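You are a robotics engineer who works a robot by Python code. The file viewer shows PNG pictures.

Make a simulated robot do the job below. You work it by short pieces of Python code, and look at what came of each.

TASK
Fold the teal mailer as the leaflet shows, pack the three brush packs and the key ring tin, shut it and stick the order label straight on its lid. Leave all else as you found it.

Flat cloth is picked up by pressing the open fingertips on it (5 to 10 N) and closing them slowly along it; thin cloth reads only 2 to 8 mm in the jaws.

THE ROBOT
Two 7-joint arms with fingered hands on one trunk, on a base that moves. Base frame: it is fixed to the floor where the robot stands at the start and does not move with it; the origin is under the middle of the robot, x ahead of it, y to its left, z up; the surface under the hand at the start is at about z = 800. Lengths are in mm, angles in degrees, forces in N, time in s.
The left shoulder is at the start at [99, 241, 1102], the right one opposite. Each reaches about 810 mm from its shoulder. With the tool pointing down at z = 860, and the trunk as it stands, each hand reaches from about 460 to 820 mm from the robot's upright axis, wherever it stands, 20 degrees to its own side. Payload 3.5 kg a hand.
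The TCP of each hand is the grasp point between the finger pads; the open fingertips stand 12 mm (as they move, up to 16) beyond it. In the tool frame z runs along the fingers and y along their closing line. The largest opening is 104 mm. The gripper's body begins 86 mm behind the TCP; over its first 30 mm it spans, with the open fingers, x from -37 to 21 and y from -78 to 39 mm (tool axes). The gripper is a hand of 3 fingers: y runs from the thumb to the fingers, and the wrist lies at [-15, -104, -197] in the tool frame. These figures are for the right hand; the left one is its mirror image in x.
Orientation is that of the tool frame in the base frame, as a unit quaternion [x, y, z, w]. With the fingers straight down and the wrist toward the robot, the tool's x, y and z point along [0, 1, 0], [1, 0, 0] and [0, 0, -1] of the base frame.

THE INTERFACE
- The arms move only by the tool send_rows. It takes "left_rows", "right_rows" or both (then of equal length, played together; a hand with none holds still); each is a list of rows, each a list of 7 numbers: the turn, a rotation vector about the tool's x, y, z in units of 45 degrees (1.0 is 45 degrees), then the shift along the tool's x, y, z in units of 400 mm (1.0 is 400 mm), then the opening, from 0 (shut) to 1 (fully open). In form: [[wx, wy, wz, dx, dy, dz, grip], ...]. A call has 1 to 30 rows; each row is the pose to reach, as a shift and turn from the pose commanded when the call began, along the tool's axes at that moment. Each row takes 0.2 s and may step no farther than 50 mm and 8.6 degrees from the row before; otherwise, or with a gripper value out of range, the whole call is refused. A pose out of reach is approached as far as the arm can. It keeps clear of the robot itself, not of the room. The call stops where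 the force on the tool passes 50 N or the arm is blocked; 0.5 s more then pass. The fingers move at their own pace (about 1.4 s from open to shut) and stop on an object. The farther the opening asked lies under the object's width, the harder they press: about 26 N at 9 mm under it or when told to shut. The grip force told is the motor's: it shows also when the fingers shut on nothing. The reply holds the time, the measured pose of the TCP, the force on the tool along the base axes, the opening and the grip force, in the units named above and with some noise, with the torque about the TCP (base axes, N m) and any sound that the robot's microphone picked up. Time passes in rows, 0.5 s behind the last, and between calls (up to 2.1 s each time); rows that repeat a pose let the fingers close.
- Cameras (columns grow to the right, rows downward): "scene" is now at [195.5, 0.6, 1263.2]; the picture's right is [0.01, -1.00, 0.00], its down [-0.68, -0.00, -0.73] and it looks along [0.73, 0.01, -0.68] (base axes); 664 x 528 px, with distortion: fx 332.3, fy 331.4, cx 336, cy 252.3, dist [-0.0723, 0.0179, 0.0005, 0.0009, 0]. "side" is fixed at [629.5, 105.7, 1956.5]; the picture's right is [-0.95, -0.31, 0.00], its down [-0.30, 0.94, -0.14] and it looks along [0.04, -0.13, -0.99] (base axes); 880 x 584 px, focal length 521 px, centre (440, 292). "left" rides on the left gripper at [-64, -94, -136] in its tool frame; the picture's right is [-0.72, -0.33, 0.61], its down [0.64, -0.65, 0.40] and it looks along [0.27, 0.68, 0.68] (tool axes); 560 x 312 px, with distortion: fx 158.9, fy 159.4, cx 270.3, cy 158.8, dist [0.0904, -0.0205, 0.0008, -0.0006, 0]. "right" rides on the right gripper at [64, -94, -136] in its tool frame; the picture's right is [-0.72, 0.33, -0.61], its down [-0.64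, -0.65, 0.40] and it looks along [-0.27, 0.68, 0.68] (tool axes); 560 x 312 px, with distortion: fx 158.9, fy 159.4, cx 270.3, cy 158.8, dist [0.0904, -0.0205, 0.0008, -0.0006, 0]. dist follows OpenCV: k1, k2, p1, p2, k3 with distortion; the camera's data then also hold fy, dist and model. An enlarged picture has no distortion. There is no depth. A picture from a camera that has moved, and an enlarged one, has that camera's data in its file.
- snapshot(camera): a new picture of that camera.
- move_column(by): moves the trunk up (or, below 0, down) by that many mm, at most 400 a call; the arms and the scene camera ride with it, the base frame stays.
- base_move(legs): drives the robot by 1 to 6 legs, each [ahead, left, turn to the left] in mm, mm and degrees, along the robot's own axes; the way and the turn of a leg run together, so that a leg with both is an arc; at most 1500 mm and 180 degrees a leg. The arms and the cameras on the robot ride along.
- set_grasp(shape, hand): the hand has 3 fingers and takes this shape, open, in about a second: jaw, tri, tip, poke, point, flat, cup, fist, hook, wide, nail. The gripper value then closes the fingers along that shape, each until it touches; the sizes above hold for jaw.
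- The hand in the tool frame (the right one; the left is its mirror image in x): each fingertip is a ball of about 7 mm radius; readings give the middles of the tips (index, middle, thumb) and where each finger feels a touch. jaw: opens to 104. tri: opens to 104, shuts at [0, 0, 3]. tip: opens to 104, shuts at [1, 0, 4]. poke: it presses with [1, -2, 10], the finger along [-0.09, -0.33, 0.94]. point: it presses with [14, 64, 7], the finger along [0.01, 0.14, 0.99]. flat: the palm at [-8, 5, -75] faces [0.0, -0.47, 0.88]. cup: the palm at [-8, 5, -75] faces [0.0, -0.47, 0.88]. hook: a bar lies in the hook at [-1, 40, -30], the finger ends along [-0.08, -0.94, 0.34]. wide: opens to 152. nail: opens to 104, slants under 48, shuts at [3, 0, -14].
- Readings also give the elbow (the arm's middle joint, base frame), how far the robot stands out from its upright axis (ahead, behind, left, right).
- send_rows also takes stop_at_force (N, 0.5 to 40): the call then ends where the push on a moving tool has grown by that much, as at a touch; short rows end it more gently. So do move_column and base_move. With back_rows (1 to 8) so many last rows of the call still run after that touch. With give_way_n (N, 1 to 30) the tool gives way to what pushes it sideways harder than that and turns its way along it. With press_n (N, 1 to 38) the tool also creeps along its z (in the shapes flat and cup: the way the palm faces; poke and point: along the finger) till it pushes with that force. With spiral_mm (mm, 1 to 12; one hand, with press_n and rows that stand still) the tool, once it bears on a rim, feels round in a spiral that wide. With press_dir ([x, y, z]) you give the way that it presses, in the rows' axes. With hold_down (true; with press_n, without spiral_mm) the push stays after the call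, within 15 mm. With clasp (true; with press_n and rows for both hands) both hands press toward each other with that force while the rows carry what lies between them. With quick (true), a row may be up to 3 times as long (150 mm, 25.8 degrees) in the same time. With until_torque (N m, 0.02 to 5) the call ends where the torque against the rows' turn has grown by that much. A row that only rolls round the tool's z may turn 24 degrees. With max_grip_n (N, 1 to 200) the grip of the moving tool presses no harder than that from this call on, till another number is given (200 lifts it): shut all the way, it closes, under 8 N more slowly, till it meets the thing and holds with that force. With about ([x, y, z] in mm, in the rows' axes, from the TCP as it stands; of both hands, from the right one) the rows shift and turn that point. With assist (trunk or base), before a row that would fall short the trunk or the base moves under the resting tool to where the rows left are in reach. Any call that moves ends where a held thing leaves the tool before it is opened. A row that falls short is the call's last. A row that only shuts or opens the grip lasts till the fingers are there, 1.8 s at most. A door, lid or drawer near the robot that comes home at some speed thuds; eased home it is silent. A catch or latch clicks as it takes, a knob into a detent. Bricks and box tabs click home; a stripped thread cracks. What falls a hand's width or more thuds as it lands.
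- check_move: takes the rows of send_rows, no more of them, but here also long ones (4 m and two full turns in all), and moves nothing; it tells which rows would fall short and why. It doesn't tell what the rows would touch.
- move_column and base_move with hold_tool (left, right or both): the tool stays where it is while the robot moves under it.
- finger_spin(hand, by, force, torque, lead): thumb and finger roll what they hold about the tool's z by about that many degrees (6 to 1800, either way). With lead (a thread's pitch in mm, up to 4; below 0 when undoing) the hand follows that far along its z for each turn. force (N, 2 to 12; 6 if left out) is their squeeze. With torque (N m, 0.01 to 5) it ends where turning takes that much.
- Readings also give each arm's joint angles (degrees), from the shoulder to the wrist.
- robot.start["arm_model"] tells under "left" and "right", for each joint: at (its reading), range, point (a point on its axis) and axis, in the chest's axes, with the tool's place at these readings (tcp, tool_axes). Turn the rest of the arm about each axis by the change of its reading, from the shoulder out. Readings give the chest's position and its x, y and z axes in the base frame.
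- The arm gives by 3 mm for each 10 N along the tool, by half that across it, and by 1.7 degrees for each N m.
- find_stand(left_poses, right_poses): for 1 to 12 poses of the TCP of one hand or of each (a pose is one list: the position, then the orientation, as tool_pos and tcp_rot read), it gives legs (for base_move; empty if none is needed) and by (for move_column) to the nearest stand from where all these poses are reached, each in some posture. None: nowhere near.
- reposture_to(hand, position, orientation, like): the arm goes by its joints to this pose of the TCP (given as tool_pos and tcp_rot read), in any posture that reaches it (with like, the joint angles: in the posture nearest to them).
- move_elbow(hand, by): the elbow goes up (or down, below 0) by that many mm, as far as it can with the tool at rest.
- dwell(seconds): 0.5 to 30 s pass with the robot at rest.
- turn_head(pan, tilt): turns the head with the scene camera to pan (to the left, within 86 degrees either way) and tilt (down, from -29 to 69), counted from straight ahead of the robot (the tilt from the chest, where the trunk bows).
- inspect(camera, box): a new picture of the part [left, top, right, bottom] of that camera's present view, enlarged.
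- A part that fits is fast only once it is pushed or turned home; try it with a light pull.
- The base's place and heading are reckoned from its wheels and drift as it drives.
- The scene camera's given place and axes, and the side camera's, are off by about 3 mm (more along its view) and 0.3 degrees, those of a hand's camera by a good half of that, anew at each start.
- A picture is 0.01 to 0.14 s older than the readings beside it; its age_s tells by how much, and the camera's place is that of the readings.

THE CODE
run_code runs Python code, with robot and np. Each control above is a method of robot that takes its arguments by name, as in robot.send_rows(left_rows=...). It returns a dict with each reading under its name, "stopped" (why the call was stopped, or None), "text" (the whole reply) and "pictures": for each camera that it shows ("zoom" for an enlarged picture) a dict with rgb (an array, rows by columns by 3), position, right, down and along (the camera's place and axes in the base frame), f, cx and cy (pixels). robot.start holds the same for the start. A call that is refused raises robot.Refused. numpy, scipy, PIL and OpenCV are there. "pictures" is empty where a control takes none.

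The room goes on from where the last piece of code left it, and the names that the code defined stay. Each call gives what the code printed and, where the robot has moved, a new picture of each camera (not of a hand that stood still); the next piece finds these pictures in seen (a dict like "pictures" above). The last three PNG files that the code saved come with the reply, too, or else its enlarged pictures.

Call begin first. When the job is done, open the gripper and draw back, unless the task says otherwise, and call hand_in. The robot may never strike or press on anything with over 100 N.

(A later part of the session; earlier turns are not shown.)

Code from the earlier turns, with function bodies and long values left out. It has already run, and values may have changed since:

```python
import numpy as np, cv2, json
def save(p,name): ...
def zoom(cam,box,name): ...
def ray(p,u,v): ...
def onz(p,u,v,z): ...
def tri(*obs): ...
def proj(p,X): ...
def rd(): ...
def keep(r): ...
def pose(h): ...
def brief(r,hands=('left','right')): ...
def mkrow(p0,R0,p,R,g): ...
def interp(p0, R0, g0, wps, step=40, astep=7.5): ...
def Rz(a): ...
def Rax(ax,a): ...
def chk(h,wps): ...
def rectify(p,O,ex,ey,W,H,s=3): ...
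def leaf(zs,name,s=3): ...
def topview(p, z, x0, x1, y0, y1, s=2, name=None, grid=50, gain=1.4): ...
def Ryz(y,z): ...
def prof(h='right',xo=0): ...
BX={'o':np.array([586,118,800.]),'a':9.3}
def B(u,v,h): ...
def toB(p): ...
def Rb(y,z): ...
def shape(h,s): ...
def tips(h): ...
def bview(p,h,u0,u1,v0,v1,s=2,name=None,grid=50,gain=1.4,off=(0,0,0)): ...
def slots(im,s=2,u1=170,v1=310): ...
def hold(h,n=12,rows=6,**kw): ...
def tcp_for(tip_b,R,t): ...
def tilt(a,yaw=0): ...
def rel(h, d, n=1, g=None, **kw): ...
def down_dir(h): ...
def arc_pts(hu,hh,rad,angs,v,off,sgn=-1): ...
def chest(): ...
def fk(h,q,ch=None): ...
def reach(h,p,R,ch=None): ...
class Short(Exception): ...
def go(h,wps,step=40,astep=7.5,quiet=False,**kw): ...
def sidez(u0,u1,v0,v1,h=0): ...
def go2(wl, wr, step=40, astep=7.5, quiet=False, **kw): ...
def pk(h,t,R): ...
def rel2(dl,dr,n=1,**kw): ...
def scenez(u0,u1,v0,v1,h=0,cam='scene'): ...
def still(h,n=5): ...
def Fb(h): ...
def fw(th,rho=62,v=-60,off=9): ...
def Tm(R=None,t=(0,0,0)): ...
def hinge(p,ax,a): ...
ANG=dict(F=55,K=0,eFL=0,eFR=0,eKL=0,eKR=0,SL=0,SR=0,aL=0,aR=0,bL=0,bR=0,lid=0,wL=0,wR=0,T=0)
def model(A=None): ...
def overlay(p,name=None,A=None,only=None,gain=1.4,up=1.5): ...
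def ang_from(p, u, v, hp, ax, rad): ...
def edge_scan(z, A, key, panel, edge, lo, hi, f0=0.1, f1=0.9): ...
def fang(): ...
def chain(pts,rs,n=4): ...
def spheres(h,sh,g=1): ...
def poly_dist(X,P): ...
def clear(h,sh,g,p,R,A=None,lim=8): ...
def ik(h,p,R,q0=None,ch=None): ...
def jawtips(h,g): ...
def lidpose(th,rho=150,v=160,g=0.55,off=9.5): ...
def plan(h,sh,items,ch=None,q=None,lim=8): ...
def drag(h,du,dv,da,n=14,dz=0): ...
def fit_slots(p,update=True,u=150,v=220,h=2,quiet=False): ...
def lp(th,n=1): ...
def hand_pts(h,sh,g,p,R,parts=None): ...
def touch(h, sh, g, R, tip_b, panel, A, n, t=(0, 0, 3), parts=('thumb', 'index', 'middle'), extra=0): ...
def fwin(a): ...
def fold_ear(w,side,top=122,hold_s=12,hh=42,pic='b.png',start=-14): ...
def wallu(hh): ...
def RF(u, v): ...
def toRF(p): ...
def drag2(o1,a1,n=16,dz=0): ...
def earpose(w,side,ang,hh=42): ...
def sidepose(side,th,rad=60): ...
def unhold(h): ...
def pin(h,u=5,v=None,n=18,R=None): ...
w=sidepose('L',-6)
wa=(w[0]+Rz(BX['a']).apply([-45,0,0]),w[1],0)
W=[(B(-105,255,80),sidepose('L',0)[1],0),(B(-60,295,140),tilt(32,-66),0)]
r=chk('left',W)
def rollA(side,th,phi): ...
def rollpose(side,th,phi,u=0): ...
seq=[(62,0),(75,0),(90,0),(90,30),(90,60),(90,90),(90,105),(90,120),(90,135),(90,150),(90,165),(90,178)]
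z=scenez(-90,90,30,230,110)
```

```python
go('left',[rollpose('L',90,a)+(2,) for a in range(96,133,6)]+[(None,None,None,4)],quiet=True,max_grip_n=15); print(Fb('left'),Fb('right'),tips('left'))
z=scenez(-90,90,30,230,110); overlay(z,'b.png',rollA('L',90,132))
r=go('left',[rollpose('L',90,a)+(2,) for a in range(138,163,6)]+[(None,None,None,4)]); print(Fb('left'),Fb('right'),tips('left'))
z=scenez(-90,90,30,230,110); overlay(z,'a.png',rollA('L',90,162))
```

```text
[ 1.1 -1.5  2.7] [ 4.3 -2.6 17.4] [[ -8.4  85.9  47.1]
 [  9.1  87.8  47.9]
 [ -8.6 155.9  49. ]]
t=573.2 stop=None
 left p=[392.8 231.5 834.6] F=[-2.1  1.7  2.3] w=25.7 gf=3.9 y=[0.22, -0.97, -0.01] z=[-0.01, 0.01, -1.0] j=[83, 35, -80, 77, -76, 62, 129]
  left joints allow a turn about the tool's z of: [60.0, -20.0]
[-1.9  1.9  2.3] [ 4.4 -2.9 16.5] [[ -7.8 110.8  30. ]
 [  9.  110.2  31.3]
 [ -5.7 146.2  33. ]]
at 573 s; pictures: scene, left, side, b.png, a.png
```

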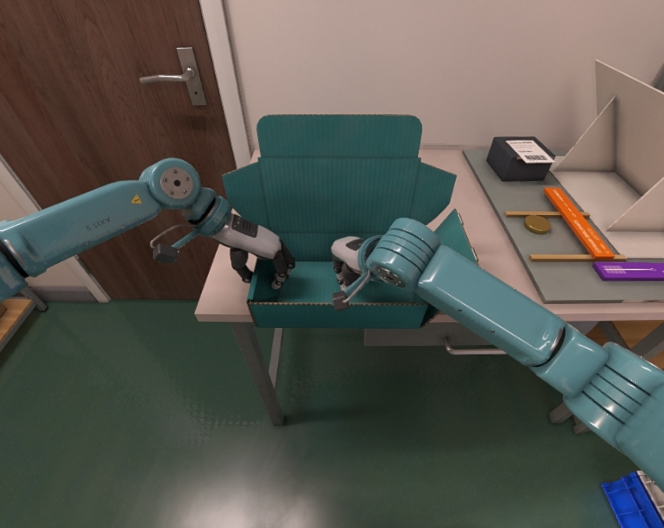

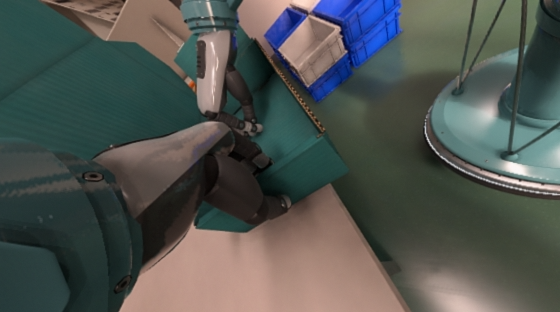

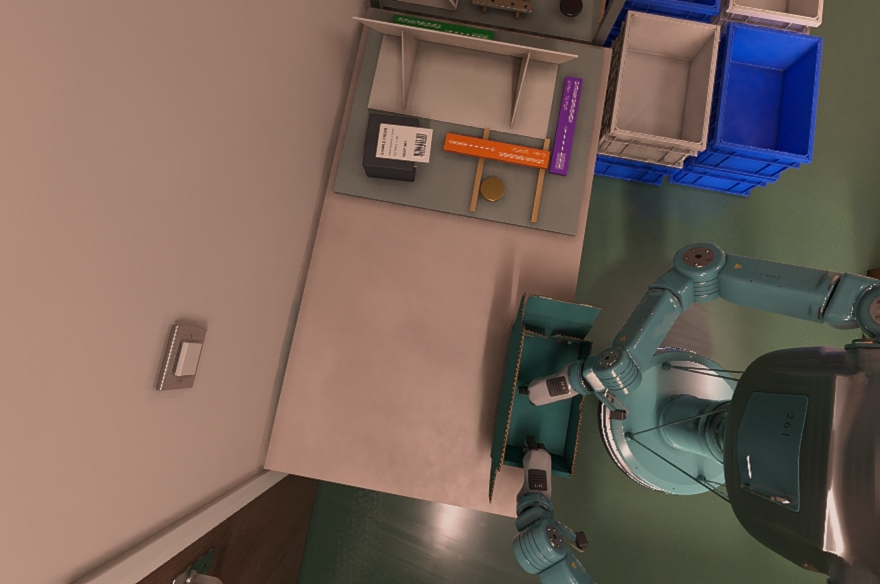

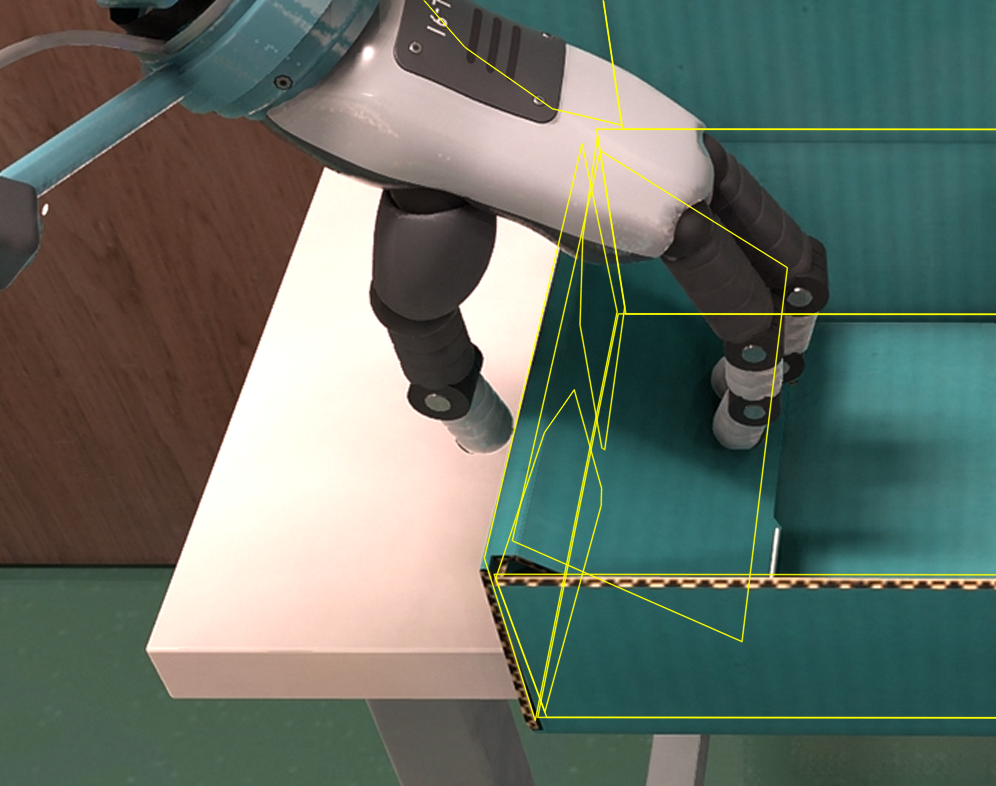

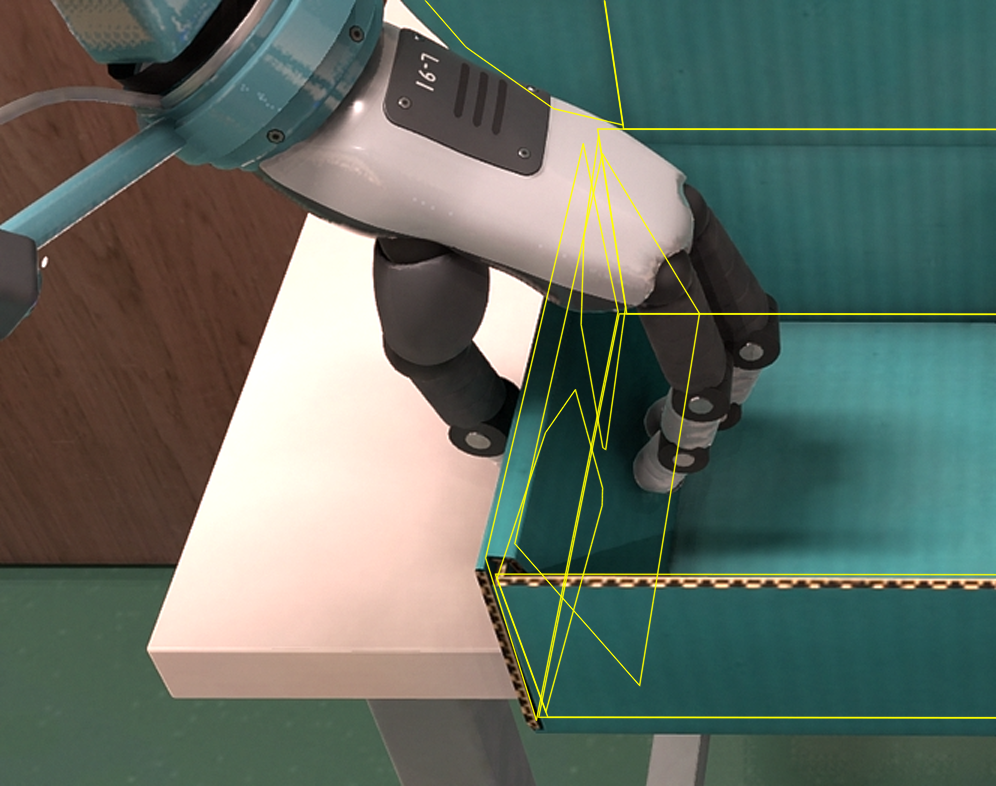

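```python
r=go('left',[rollpose('L',90,a)+(2,) for a in (167,172,176,180)]+[(None,None,0.04,6)]); print(Fb('left'),Fb('right'),tips('left'))
z=scenez(-90,90,30,230,110); overlay(z,'a.png',rollA('L',90,180),only=['floor'])
z=zoom('right',[110,0,290,110],'b.png')
```

```text
t=576.5 stop=None
 left p=[392.1 233.2 833.1] F=[-1.2 -3.   6.9] w=25.4 gf=14.5 y=[0.22, -0.97, 0.01] z=[0.0, -0.01, -1.0] j=[83, 36, -79, 77, -76, 61, 128]
  left joints allow a turn about the tool's z of: [60.0, -20.0]
[-1.6 -2.8  6.9] [ 5.6 -2.6 16.6] [[ -7.  112.   29.5]
 [  8.5 111.9  30.3]
 [ -5.6 145.7  31. ]]
at 577 s; pictures: scene, side, a.png, b.png
```

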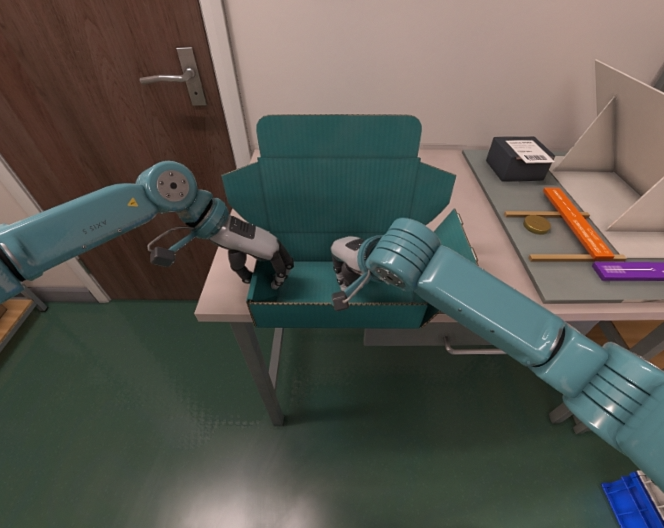

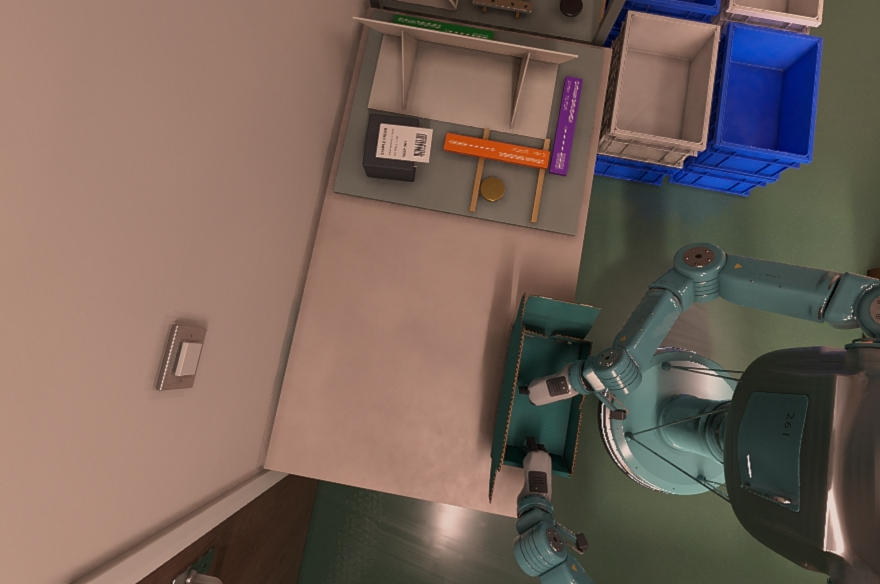

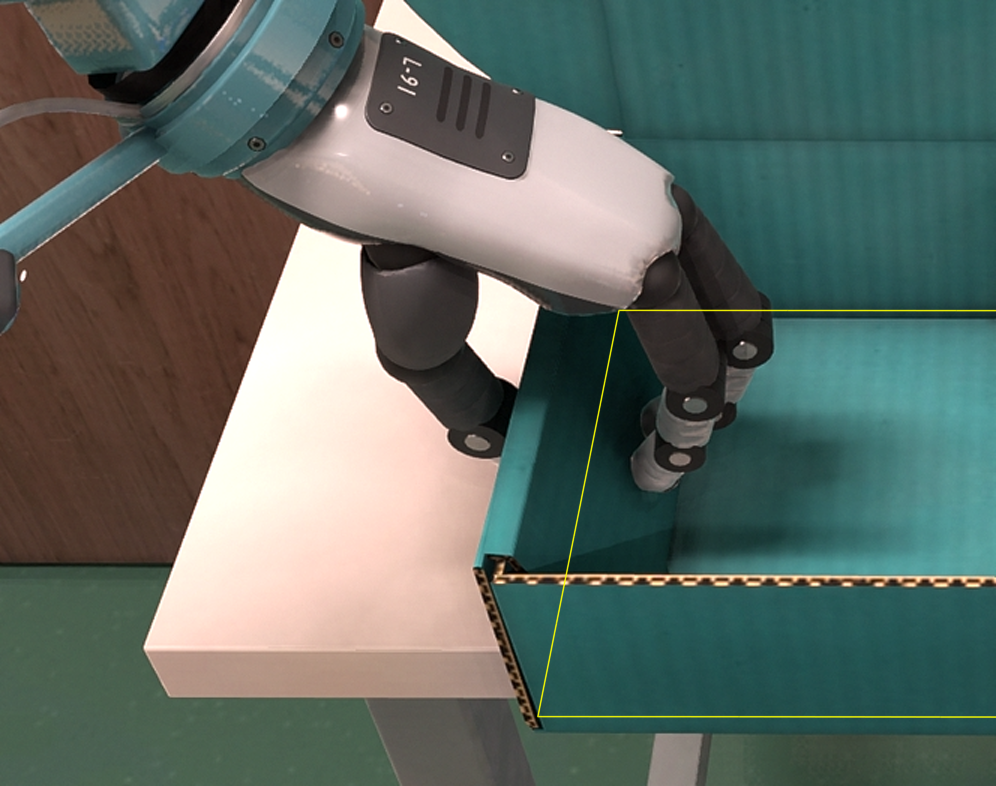

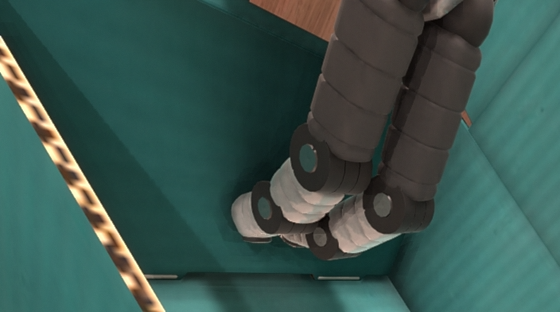

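```python
Rr=rollpose('L',90,180)[1]
go('left',[(B(-3,128,33),Rr,0.32,4),(B(-3,127,18),Rr,0.34,4),(None,None,None,3)]); print(tips('left'))
r=go('left',[(B(-3,130,18),Rr,0.1,3),(B(-3,133,19),Rr,0.0,4),(None,None,None,4)],max_grip_n=200); print(Fb('left'),Fb('right'),tips('left'))
z=zoom('right',[110,20,290,130],'b.png')
```

```text
t=580.0 stop=None
 left p=[394.2 230.  814.2] F=[ 0.  -3.6  2.6] w=33.5 gf=0.1 y=[0.23, -0.97, -0.0] z=[-0.0, 0.0, -1.0] j=[81, 35, -80, 76, -77, 60, 127]
  left joints allow a turn about the tool's z of: [50.0, -20.0]
[[ -5.8 102.7  10.1]
 [ 10.5 103.1  11.8]
 [ -3.3 148.   12.2]]
t=582.5 stop=None
 left p=[390.4 240.7 815.3] F=[-2.4  8.6 -1.3] w=15.6 gf=25.9 y=[0.22, -0.97, -0.01] z=[-0.0, 0.01, -1.0] j=[81, 36, -79, 76, -76, 61, 126]
  left joints allow a turn about the tool's z of: [60.0, -20.0]
[-1.3  8.8 -1.3] [ 1.7 -4.4 16.5] [[ -8.6 124.3  13.5]
 [  7.7 122.4  12.9]
 [ -6.3 142.4  14.6]]
at 583 s; pictures: scene, left, side, b.png
```

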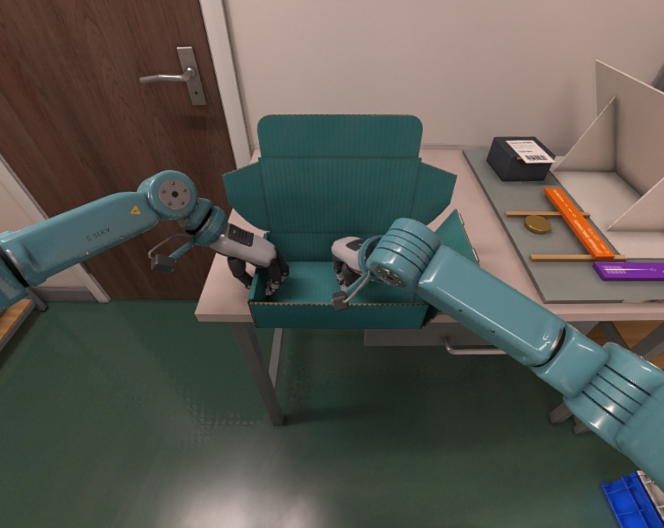

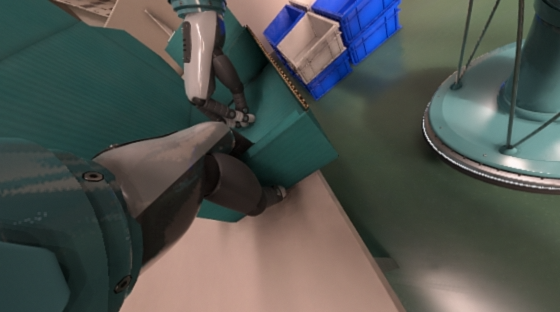

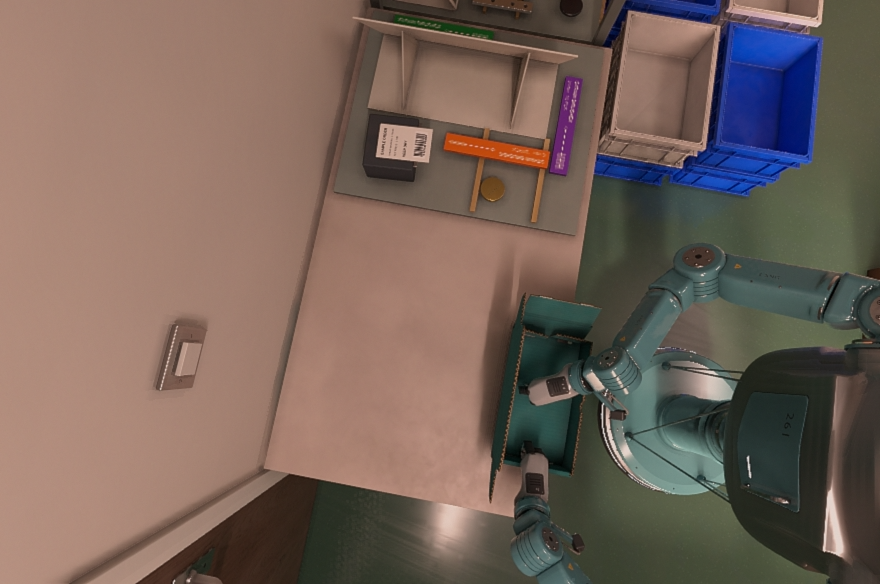

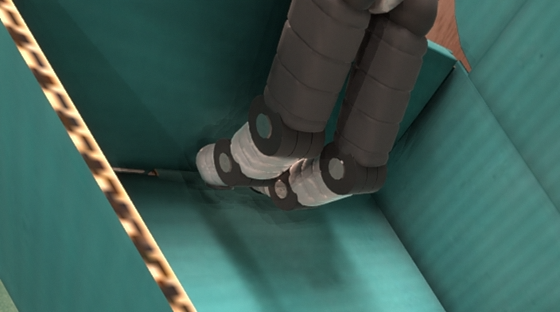

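```python
print(r['text']); print([k for k in r.keys()])
r=go('left',[(B(-3,132,21),Rr,0.45,5),(None,None,None,2)]); print(r['text'][-300:])
r=go('left',[(B(-3,132,120),Rr,0.45,4),(B(-30,230,160),tilt(20,-70),0.45)],quiet=True)
z=zoom('right',[110,20,290,130],'b.png')
z=sidez(-110,110,30,230,80); save(z,'a.png')
z=scenez(-90,90,30,230,110); save(z,'c.png')
```

```text
t: 582.5
left_tool_pos: [390.4, 240.7, 815.3]
left_tcp_rot: [0.994, 0.113, -0.002, -0.004]
left_wrist_force: [-2.4, 8.6, -1.3]
left_mean force: [-2.23, 7.21, -1.54]
left_ft_torque: [0.0, 0.0, 0.0]
left_gripper_width: 15.6
left_grasp_force: 25.9
left_shape: jaw
left_fingertips: [[-5.1, 14.1, 1.7], [10.9, 17.7, 2.2], [-0.9, -3.6, 0.7]]
left_touch: [[-5.1, 9.2, 2.6], [10.7, 10.8, 2.3], [-1.6, 1.1, 1.7]]
left_joint angles: [81.3, 35.7, -79.4, 75.6, -76.3, 60.7, 126.1]
left_elbow: [134.1, 469.3, 1048.5]
right_tool_pos: [422.0, 90.2, 811.6]
right_tcp_rot: [0.487, 0.872, 0.043, 0.027]
right_wrist_force: [2.2, -4.2, 16.5]
right_mean force: [3.18, -3.17, 17.76]
right_still pressing with: 18
right_ft_torque: [-0.14, -0.12, 0.01]
right_gripper_width: 0.0
right_grasp_force: 26.2
right_shape: jaw
right_fingertips: [[5.3, -5.5, 1.6], [-11.2, 1.9, 1.7], [-0.8, 6.9, -1.5]]
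right_joint angles: [57.5, 17.2, -57.3, 95.7, 24.0, -71.4, 35.7]
right_elbow: [197.4, -228.9, 936.0]
left joints allow a turn about the tool's z of: [60.0, -20.0]
trunk travel left (down, up): [-227.0, 527.0]
robot x, y, heading: [-151.2, 34.7, 7.1]
stands out: [621.0, 240.0, 464.0, 376.0]
chest position: [-83.8, 44.1, 1133.4]
chest axes: [[0.974, 0.1204, -0.192], [-0.1228, 0.9924, -0.0005], [0.1905, 0.0241, 0.9814]]
head pan, tilt: [0.0, 45.1]
['stopped', 'text', 't', 'left_tool_pos', 'left_tcp_rot', 'left_wrist_force', 'left_mean force', 'left_ft_torque', 'left_gripper_width', 'left_grasp_force', 'left_shape', 'left_fingertips', 'left_touch', 'left_joint angles', 'left_elbow', 'right_tool_pos', 'right_tcp_rot', 'right_wrist_force', 'right_mean force', 'right_still pressing with', 'right_ft_torque', 'right_gripper_width', 'right_grasp_force', 'right_shape', 'right_fingertips', 'right_joint angles', 'right_elbow', "left joints allow a turn about the tool's z of", 'trunk travel left (down, up)', 'robot x, y, heading', 'stands out', 'chest position', 'chest axes', 'head pan, tilt', 'pictures']
t=584.0 stop=None
 left p=[395.7 228.5 825.1] F=[-1.   0.2  0. ] w=48.2 gf=0.0 y=[0.22, -0.97, 0.0] z=[-0.0, -0.0, -1.0] j=[82, 35, -79, 76, -76, 61, 127]
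  left joints allow a turn about the tool's z of: [60.0, -20.0] | heard: click, click
k travel left (down, up): [-227.0, 527.0]
robot x, y, heading: [-151.2, 34.6, 7.0]
stands out: [622.0, 240.0, 459.0, 377.0]
chest position: [-82.9, 44.6, 1133.4]
chest axes: [[0.974, 0.1203, -0.192], [-0.1226, 0.9925, 0.0001], [0.1906, 0.0234, 0.9814]]
head pan, tilt: [0.0, 45.1]
heard: click, click
at 586 s; pictures: scene, left, side, b.png, a.png, c.png
```

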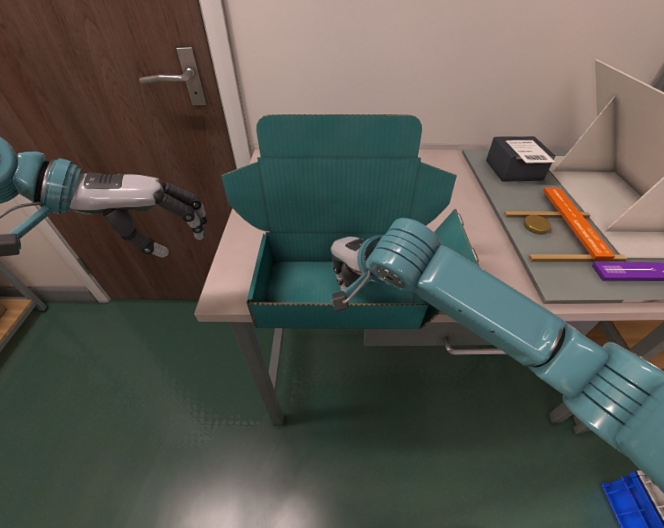

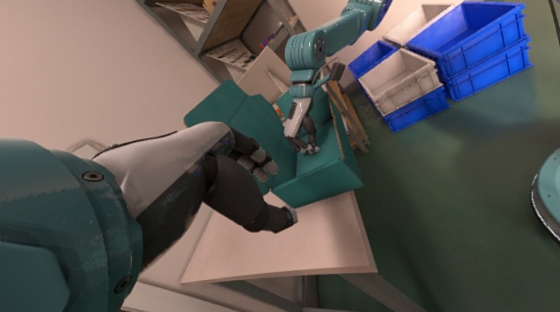

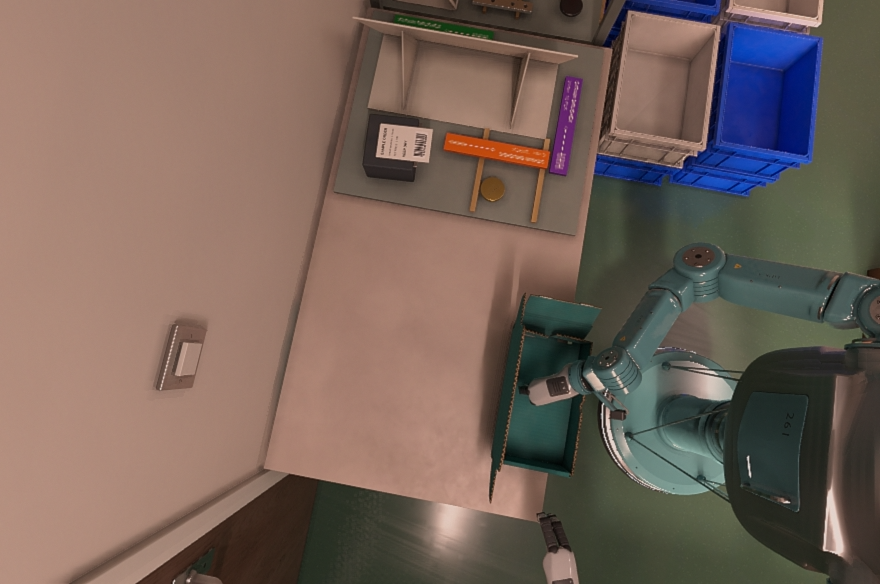

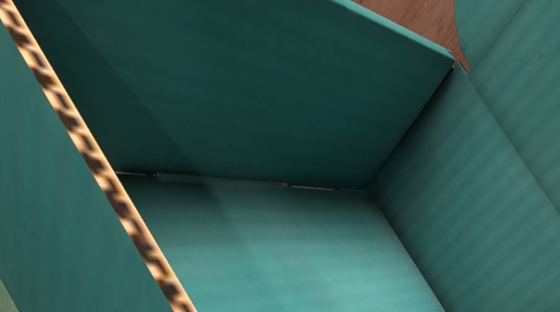

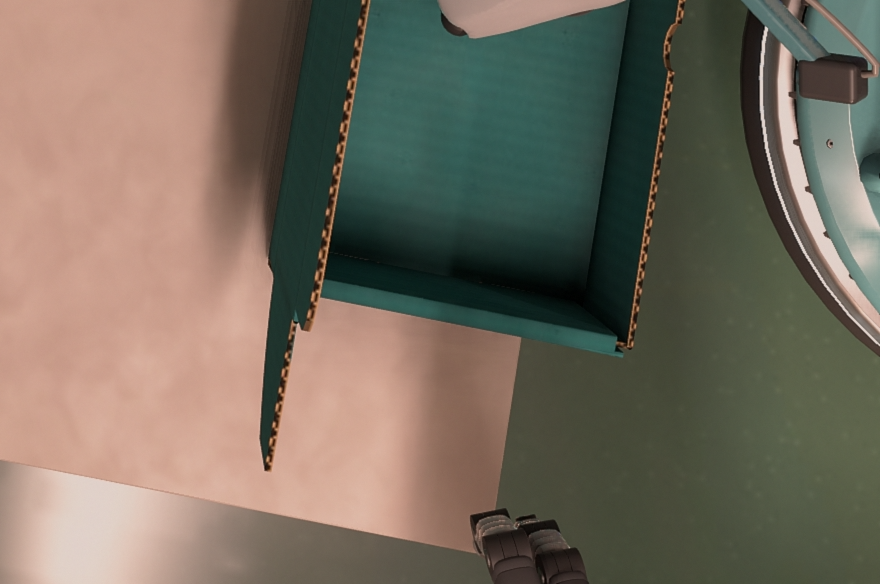

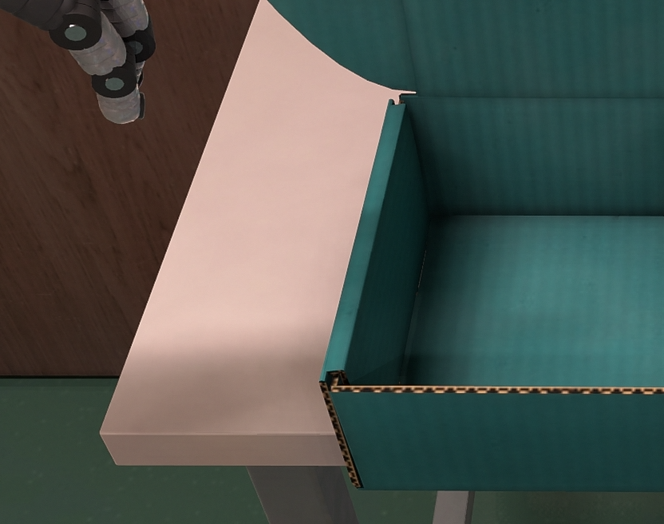

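```python
ANG.update(SL=89,aL=90,bL=91,eFL=90,eKL=90,K=89,lid=0,F=88)
unhold('right')
go('right',[(B(-30,-70,200),tilt(15,30),0),(B(-30,-230,215),tilt(25,55),0.45),(B(-20,-275,150),tilt(35,68),0.45)])
z=sidez(-160,160,-300,300); fit_slots(z); overlay(z,'a.png')
for yw in (-25,-45,-65):
    print(yw); r=chk('left',[(B(0,60,140),tilt(8,yw)),(B(5,15,125),tilt(5,yw)),(B(5,15,13),tilt(5,yw))])
```

```text
t=590.8 stop=None
 right p=[ 427.7 -170.1  950. ] F=[ 0.4 -0.6 -0.3] w=45.9 gf=0.1 y=[0.21, 0.79, 0.58] z=[0.15, 0.56, -0.82] j=[42, 48, -10, 85, 113, -75, -61]
  right joints allow a turn about the tool's z of: [210.0, -120.0]
slots? []
-25
left hand would fall short: row 1, 2, 3 (row 1: joint 5, 7 at its end (1 is at the shoulder); short by 21.0 mm and 6.0 degrees; another posture of the arm reaches the last pose; with assist the robot looks for a place from which the rows are in reach)
left fingertips at the last pose, as now bent (base frame): [[441.0, 105.0, 812.0], [448.0, 121.0, 812.0], [385.0, 130.0, 808.0]]
-45
every row is in reach
left fingertips at the last pose, as now bent (base frame): [[435.0, 97.0, 812.0], [446.0, 110.0, 812.0], [390.0, 139.0, 808.0]]
-65
every row is in reach
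left fingertips at the last pose, as now bent (base frame): [[425.0, 91.0, 812.0], [440.0, 100.0, 812.0], [398.0, 146.0, 808.0]]
at 591 s; pictures: scene, right, side, a.png
```

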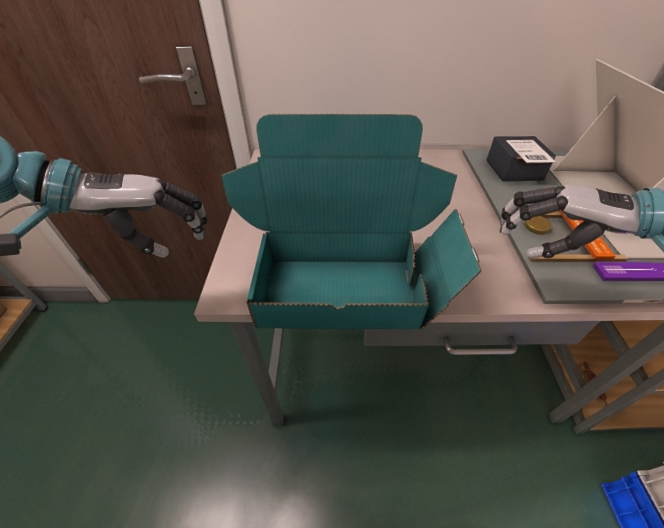

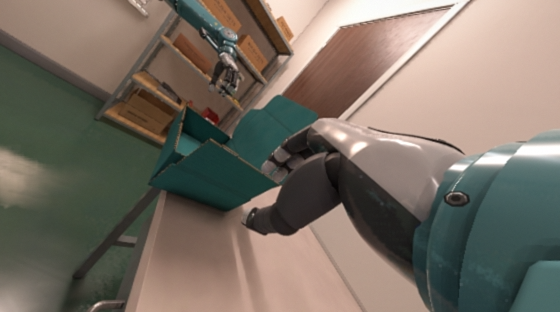

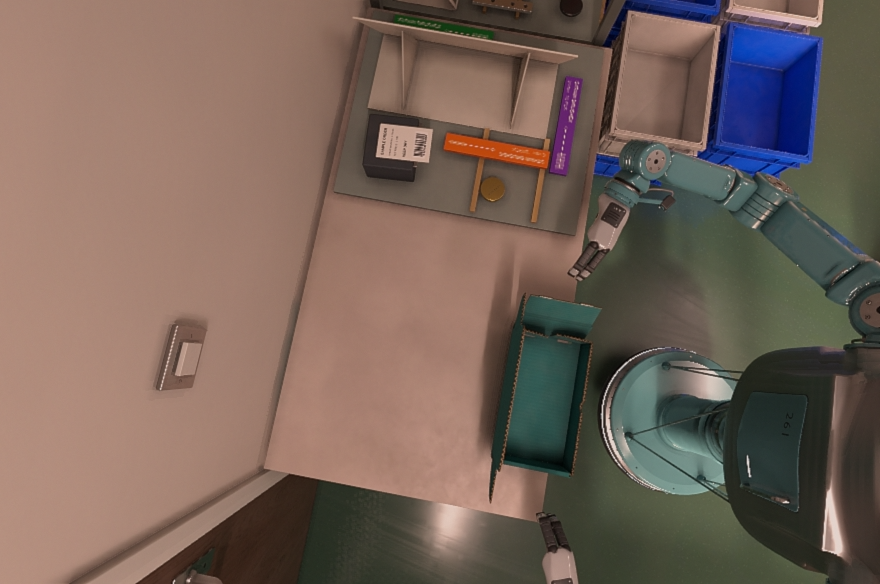

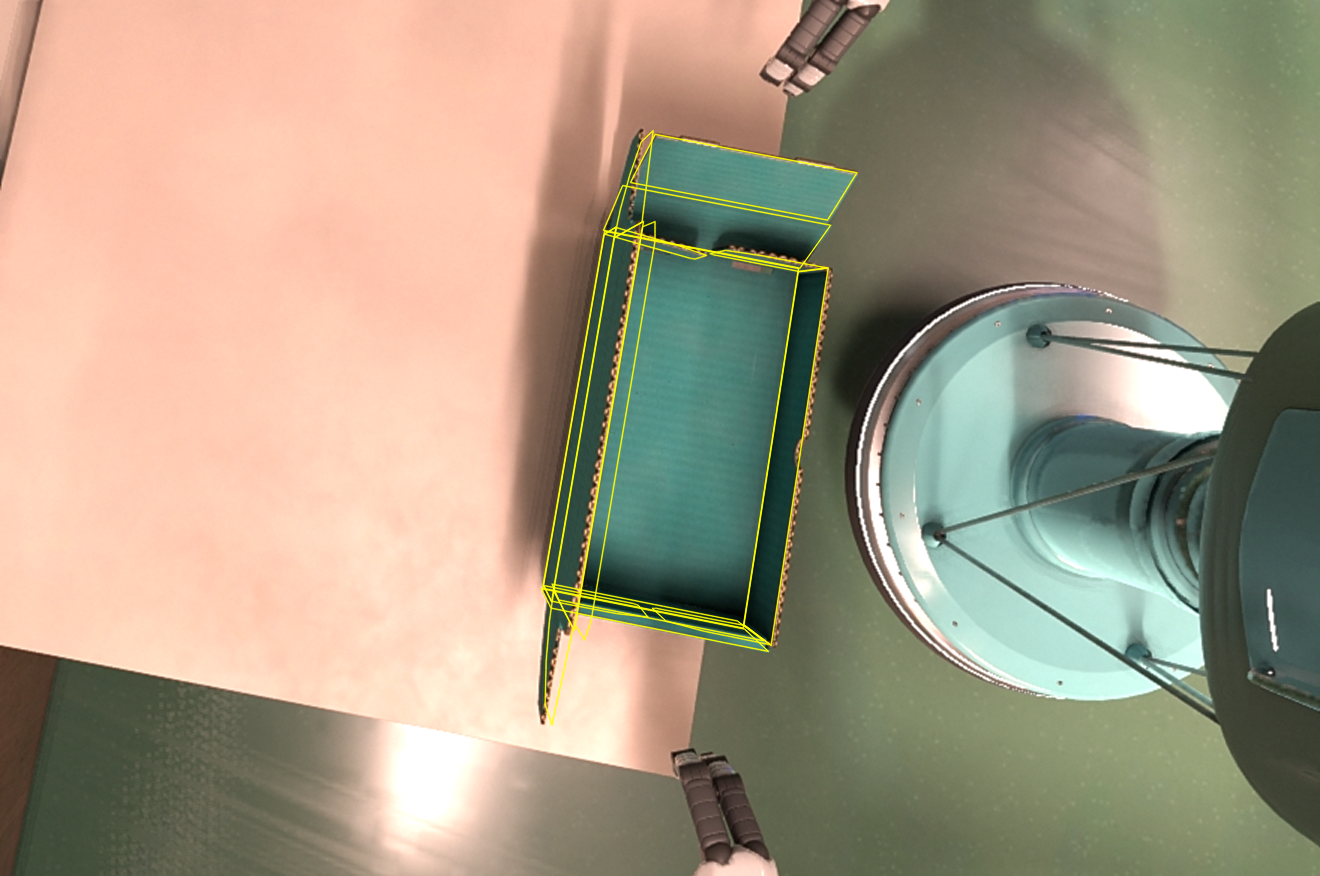

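```python
BX['o']=B(-1.5,-1,0); ANG.update(K=88,lid=-2)
go('left',[(B(-10,130,150),tilt(12,-62),0),(B(0,60,140),tilt(8,-55),0)],quiet=True)
pin('left',u=0,v=20,R=tilt(5,-52))
plan('right','jaw',[((th,ph),rollpose('R',th,ph),rollA('R',th,ph)) for th,ph in ((56,0),(90,0),(90,90),(90,160))]);
go('right',[rollpose('R',56,0)+(6,)],quiet=True)
go('right',[rollpose('R',a,0) for a in range(58,91,4)]+[(None,None,None,4)],quiet=True); print(Fb('right'))
go('right',[rollpose('R',90,a) for a in range(5,91,5)]+[(None,None,None,4)],quiet=True); print(Fb('right'),Fb('left'))
z=scenez(-90,90,-230,-30,110); overlay(z,'b.png',rollA('R',90,90),only=['IR','SR'])
assert np.linalg.norm(Fb('right'))<5
go('right',[rollpose('R',90,a)+(2,) for a in range(96,139,6)]+[(None,None,None,4)],quiet=True); print(Fb('right'),Fb('left'),tips('right'))
z=scenez(-90,90,-230,-30,110); overlay(z,'a.png',rollA('R',90,138),only=['IR','SR'])
```

```text
t=599.3 stop=None
 left p=[407.6 122.5 814.2] F=[-4.   3.4 17.7] w=0.0 gf=26.3 y=[0.71, -0.7, 0.09] z=[0.06, -0.06, -1.0] j=[47, 8, -33, 90, -142, 76, 166]
  left joints allow a turn about the tool's z of: [80.0, -10.0]
(56, 0) reach 495 err 0 [40, 38, -9, 75, 112, -78, -75] ['index/IR 4', 'middle/IR 0']
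(90, 0) reach 449 err 0 [47, 39, -20, 91, 100, -70, -53] ['index/IR 0', 'middle/IR 3']
(90, 90) reach 467 err 0 [66, 34, -45, 85, 89, -77, -45] ['index/IR 0', 'middle/IR 0']
(90, 160) reach 487 err 0 [71, 33, -59, 78, 90, -72, -50] ['thumb/eFR 3', 'thumb/SR 0', 'index/IR 1', 'middle/IR -0']
[-0.  -0.3 -0.7]
[ 0.2 -0.4  1.8] [-2.3  4.  16.8]
[0.6 1.6 0.4] [-3.4  4.5 18.6] [[  -9.7  -88.3   44.9]
 [   7.2  -90.1   45.6]
 [ -11.2 -155.7   45.5]]
at 613 s; pictures: scene, right, left, side, b.png, a.png
```

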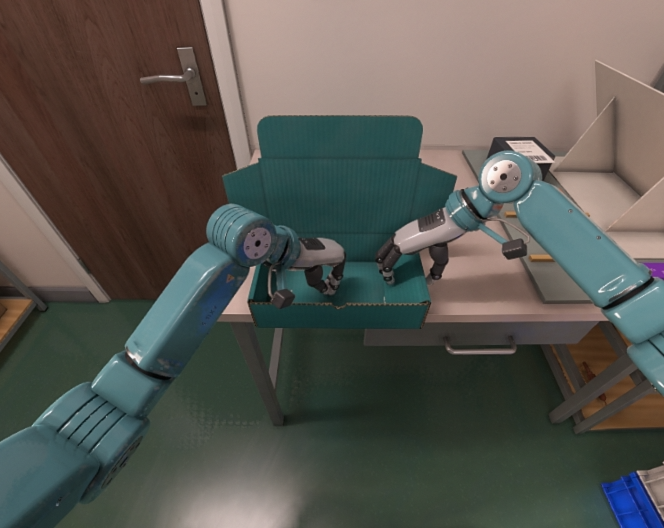

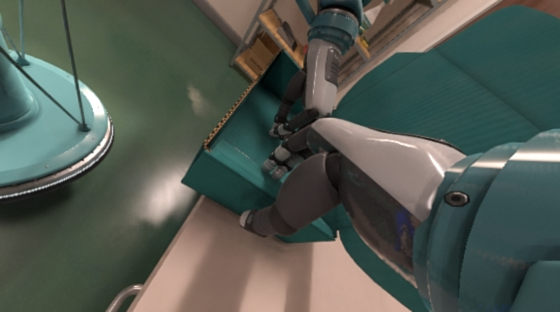

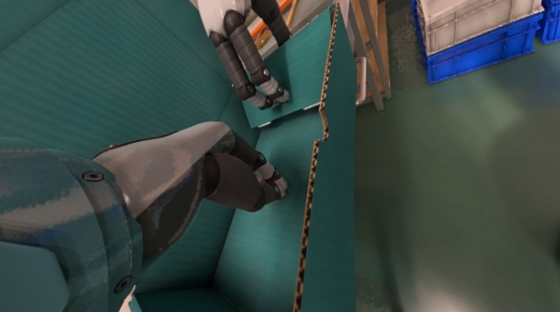

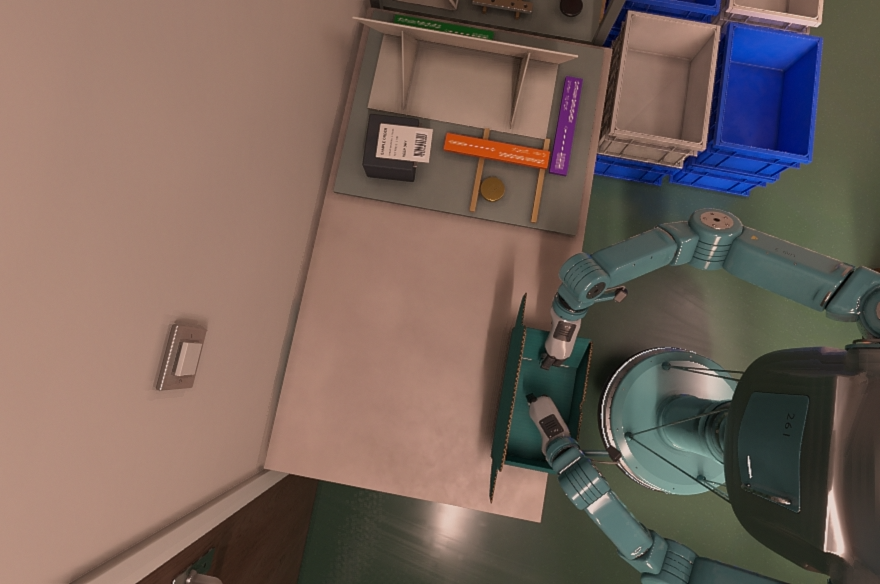

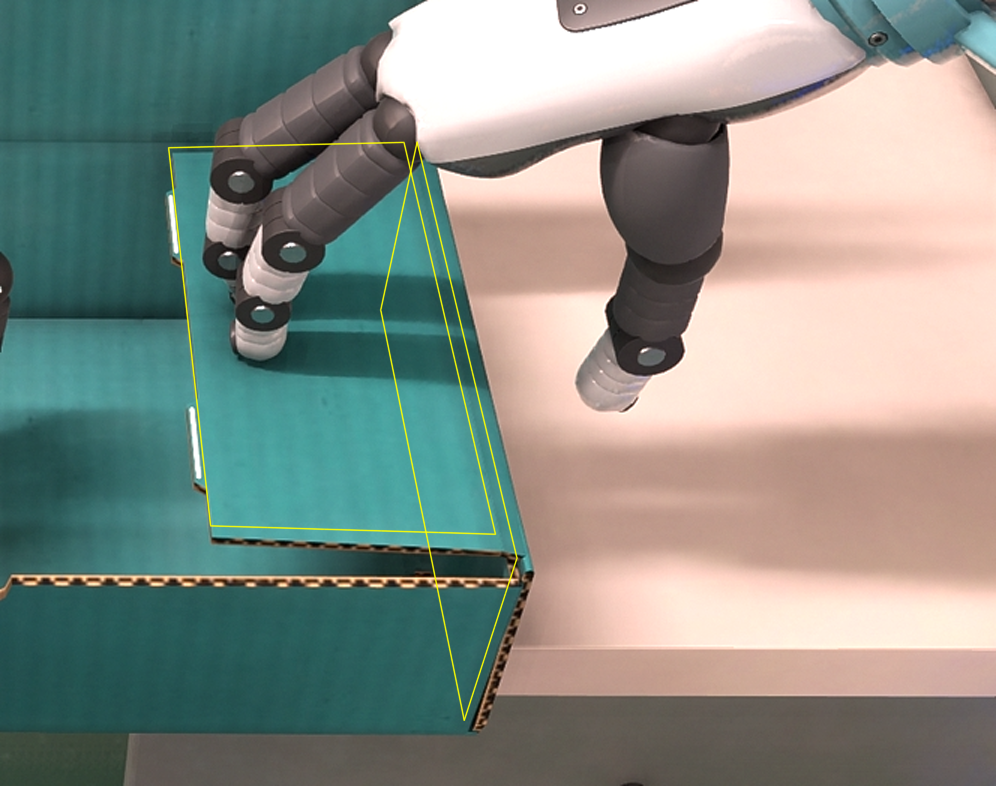

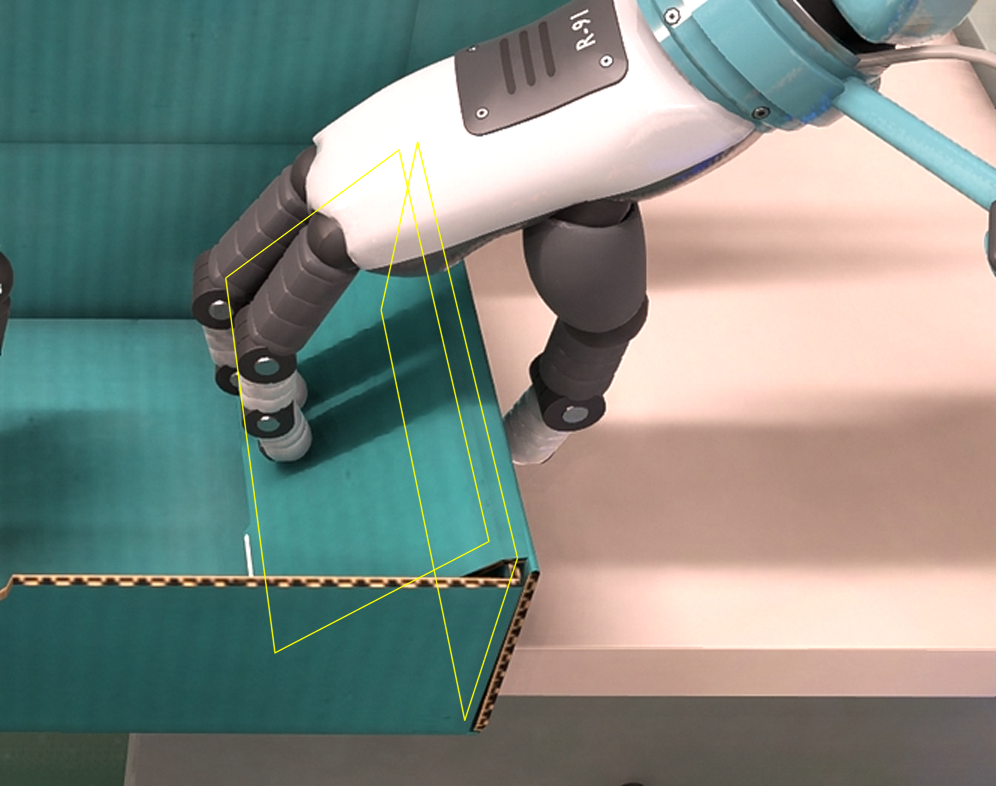

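```python
go('right',[rollpose('R',90,a)+(2,) for a in range(144,163,6)]+[(None,None,None,3)],quiet=True); print(Fb('right'),tips('right'))
Rr=rollpose('R',90,180)[1]
go('right',[(B(-4,-127,27),Rr,0.31,3),(B(-4,-127,19),Rr,0.32,3),(None,None,None,2)]); print(tips('right'))
r=go('right',[(B(-4,-131,19),Rr,0.1,3),(B(-4,-135,20),Rr,0.0,4),(None,None,None,4)]); print(Fb('right'),Fb('left'),tips('right'))
z=zoom('left',[210,60,390,170],'b.png')
```

```text
[ 0.5 -1.4  2.1] [[  -8.4 -108.5   30.7]
 [   8.4 -108.5   31.2]
 [  -6.9 -145.2   32.3]]
t=617.8 stop=None
 right p=[421.2 -24.3 819.9] F=[0.5 2.  0.3] w=33.7 gf=0.1 y=[-0.02, 1.0, 0.0] z=[-0.0, 0.0, -1.0] j=[63, 27, -45, 77, 80, -79, -52]
  right joints allow a turn about the tool's z of: [130.0, -60.0]
[[  -8.1 -103.7   16.5]
 [   8.4 -103.4   15.6]
 [  -6.9 -148.8   16.2]]
t=620.1 stop=None
 right p=[425.2 -35.5 816.8] F=[ 0.9 -2.8 -0.8] w=12.3 gf=26.6 y=[-0.01, 1.0, -0.01] z=[-0.0, -0.01, -1.0] j=[63, 28, -45, 76, 80, -80, -53]
  right joints allow a turn about the tool's z of: [130.0, -60.0]
[ 0.6 -2.9 -0.8] [-2.2  2.1 18. ] [[  -8.2 -127.9   14.6]
 [  10.1 -127.9   15.7]
 [  -3.5 -146.4   16.8]]
at 620 s; pictures: scene, right, side, b.png
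```

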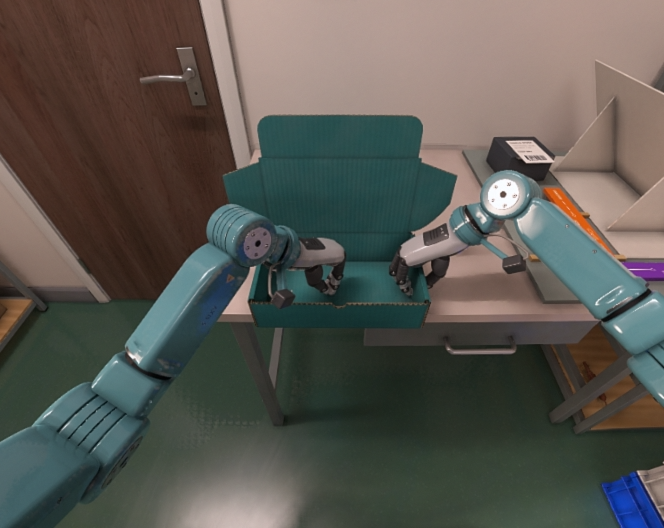

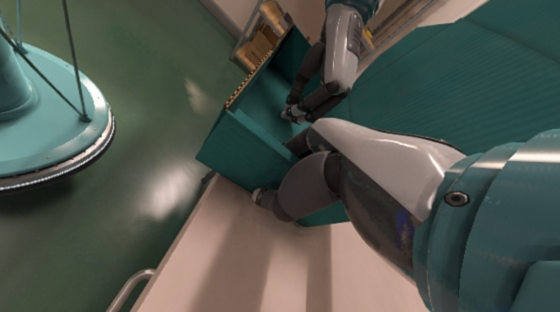

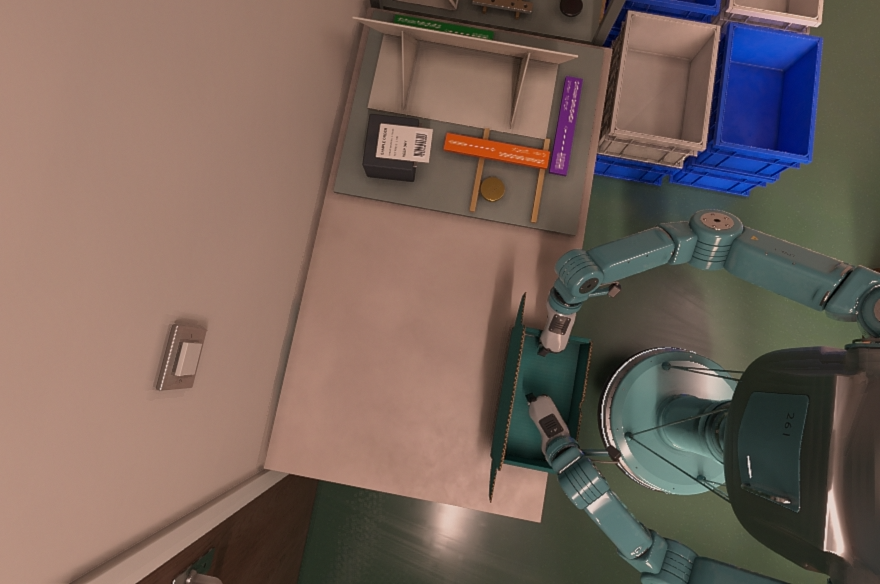

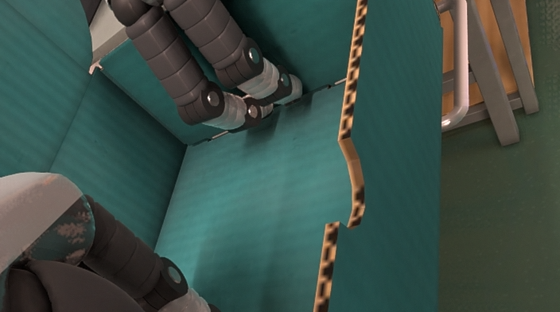

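```python
r=go('right',[(B(-4,-134,22),Rr,0.45,5),(None,None,None,2)])
r=go('right',[(B(-4,-134,120),Rr,0.45,4),(B(-30,-220,160),tilt(20,65),0.45)])
z=zoom('left',[230,70,350,150],'b.png')
z=scenez(-90,90,-230,-30,110); save(z,'c.png')
```

```text
t=621.6 stop=None
 right p=[422.2 -27.2 824.5] F=[-0.2 -0.3 -0.4] w=46.6 gf=0.1 y=[-0.02, 1.0, 0.0] z=[0.0, 0.0, -1.0] j=[63, 28, -45, 77, 80, -80, -52]
  right joints allow a turn about the tool's z of: [130.0, -60.0] | heard: click, click
t=623.7 stop=None
 right p=[ 408.4 -117.7  959.1] F=[ 0.8  0.3 -0.9] w=47.2 gf=0.1 y=[0.29, 0.89, 0.35] z=[0.11, 0.33, -0.94] j=[51, 49, -21, 100, 96, -72, -37]
  right joints allow a turn about the tool's z of: [180.0, -150.0]
at 624 s; pictures: scene, right, side, b.png, c.png
```

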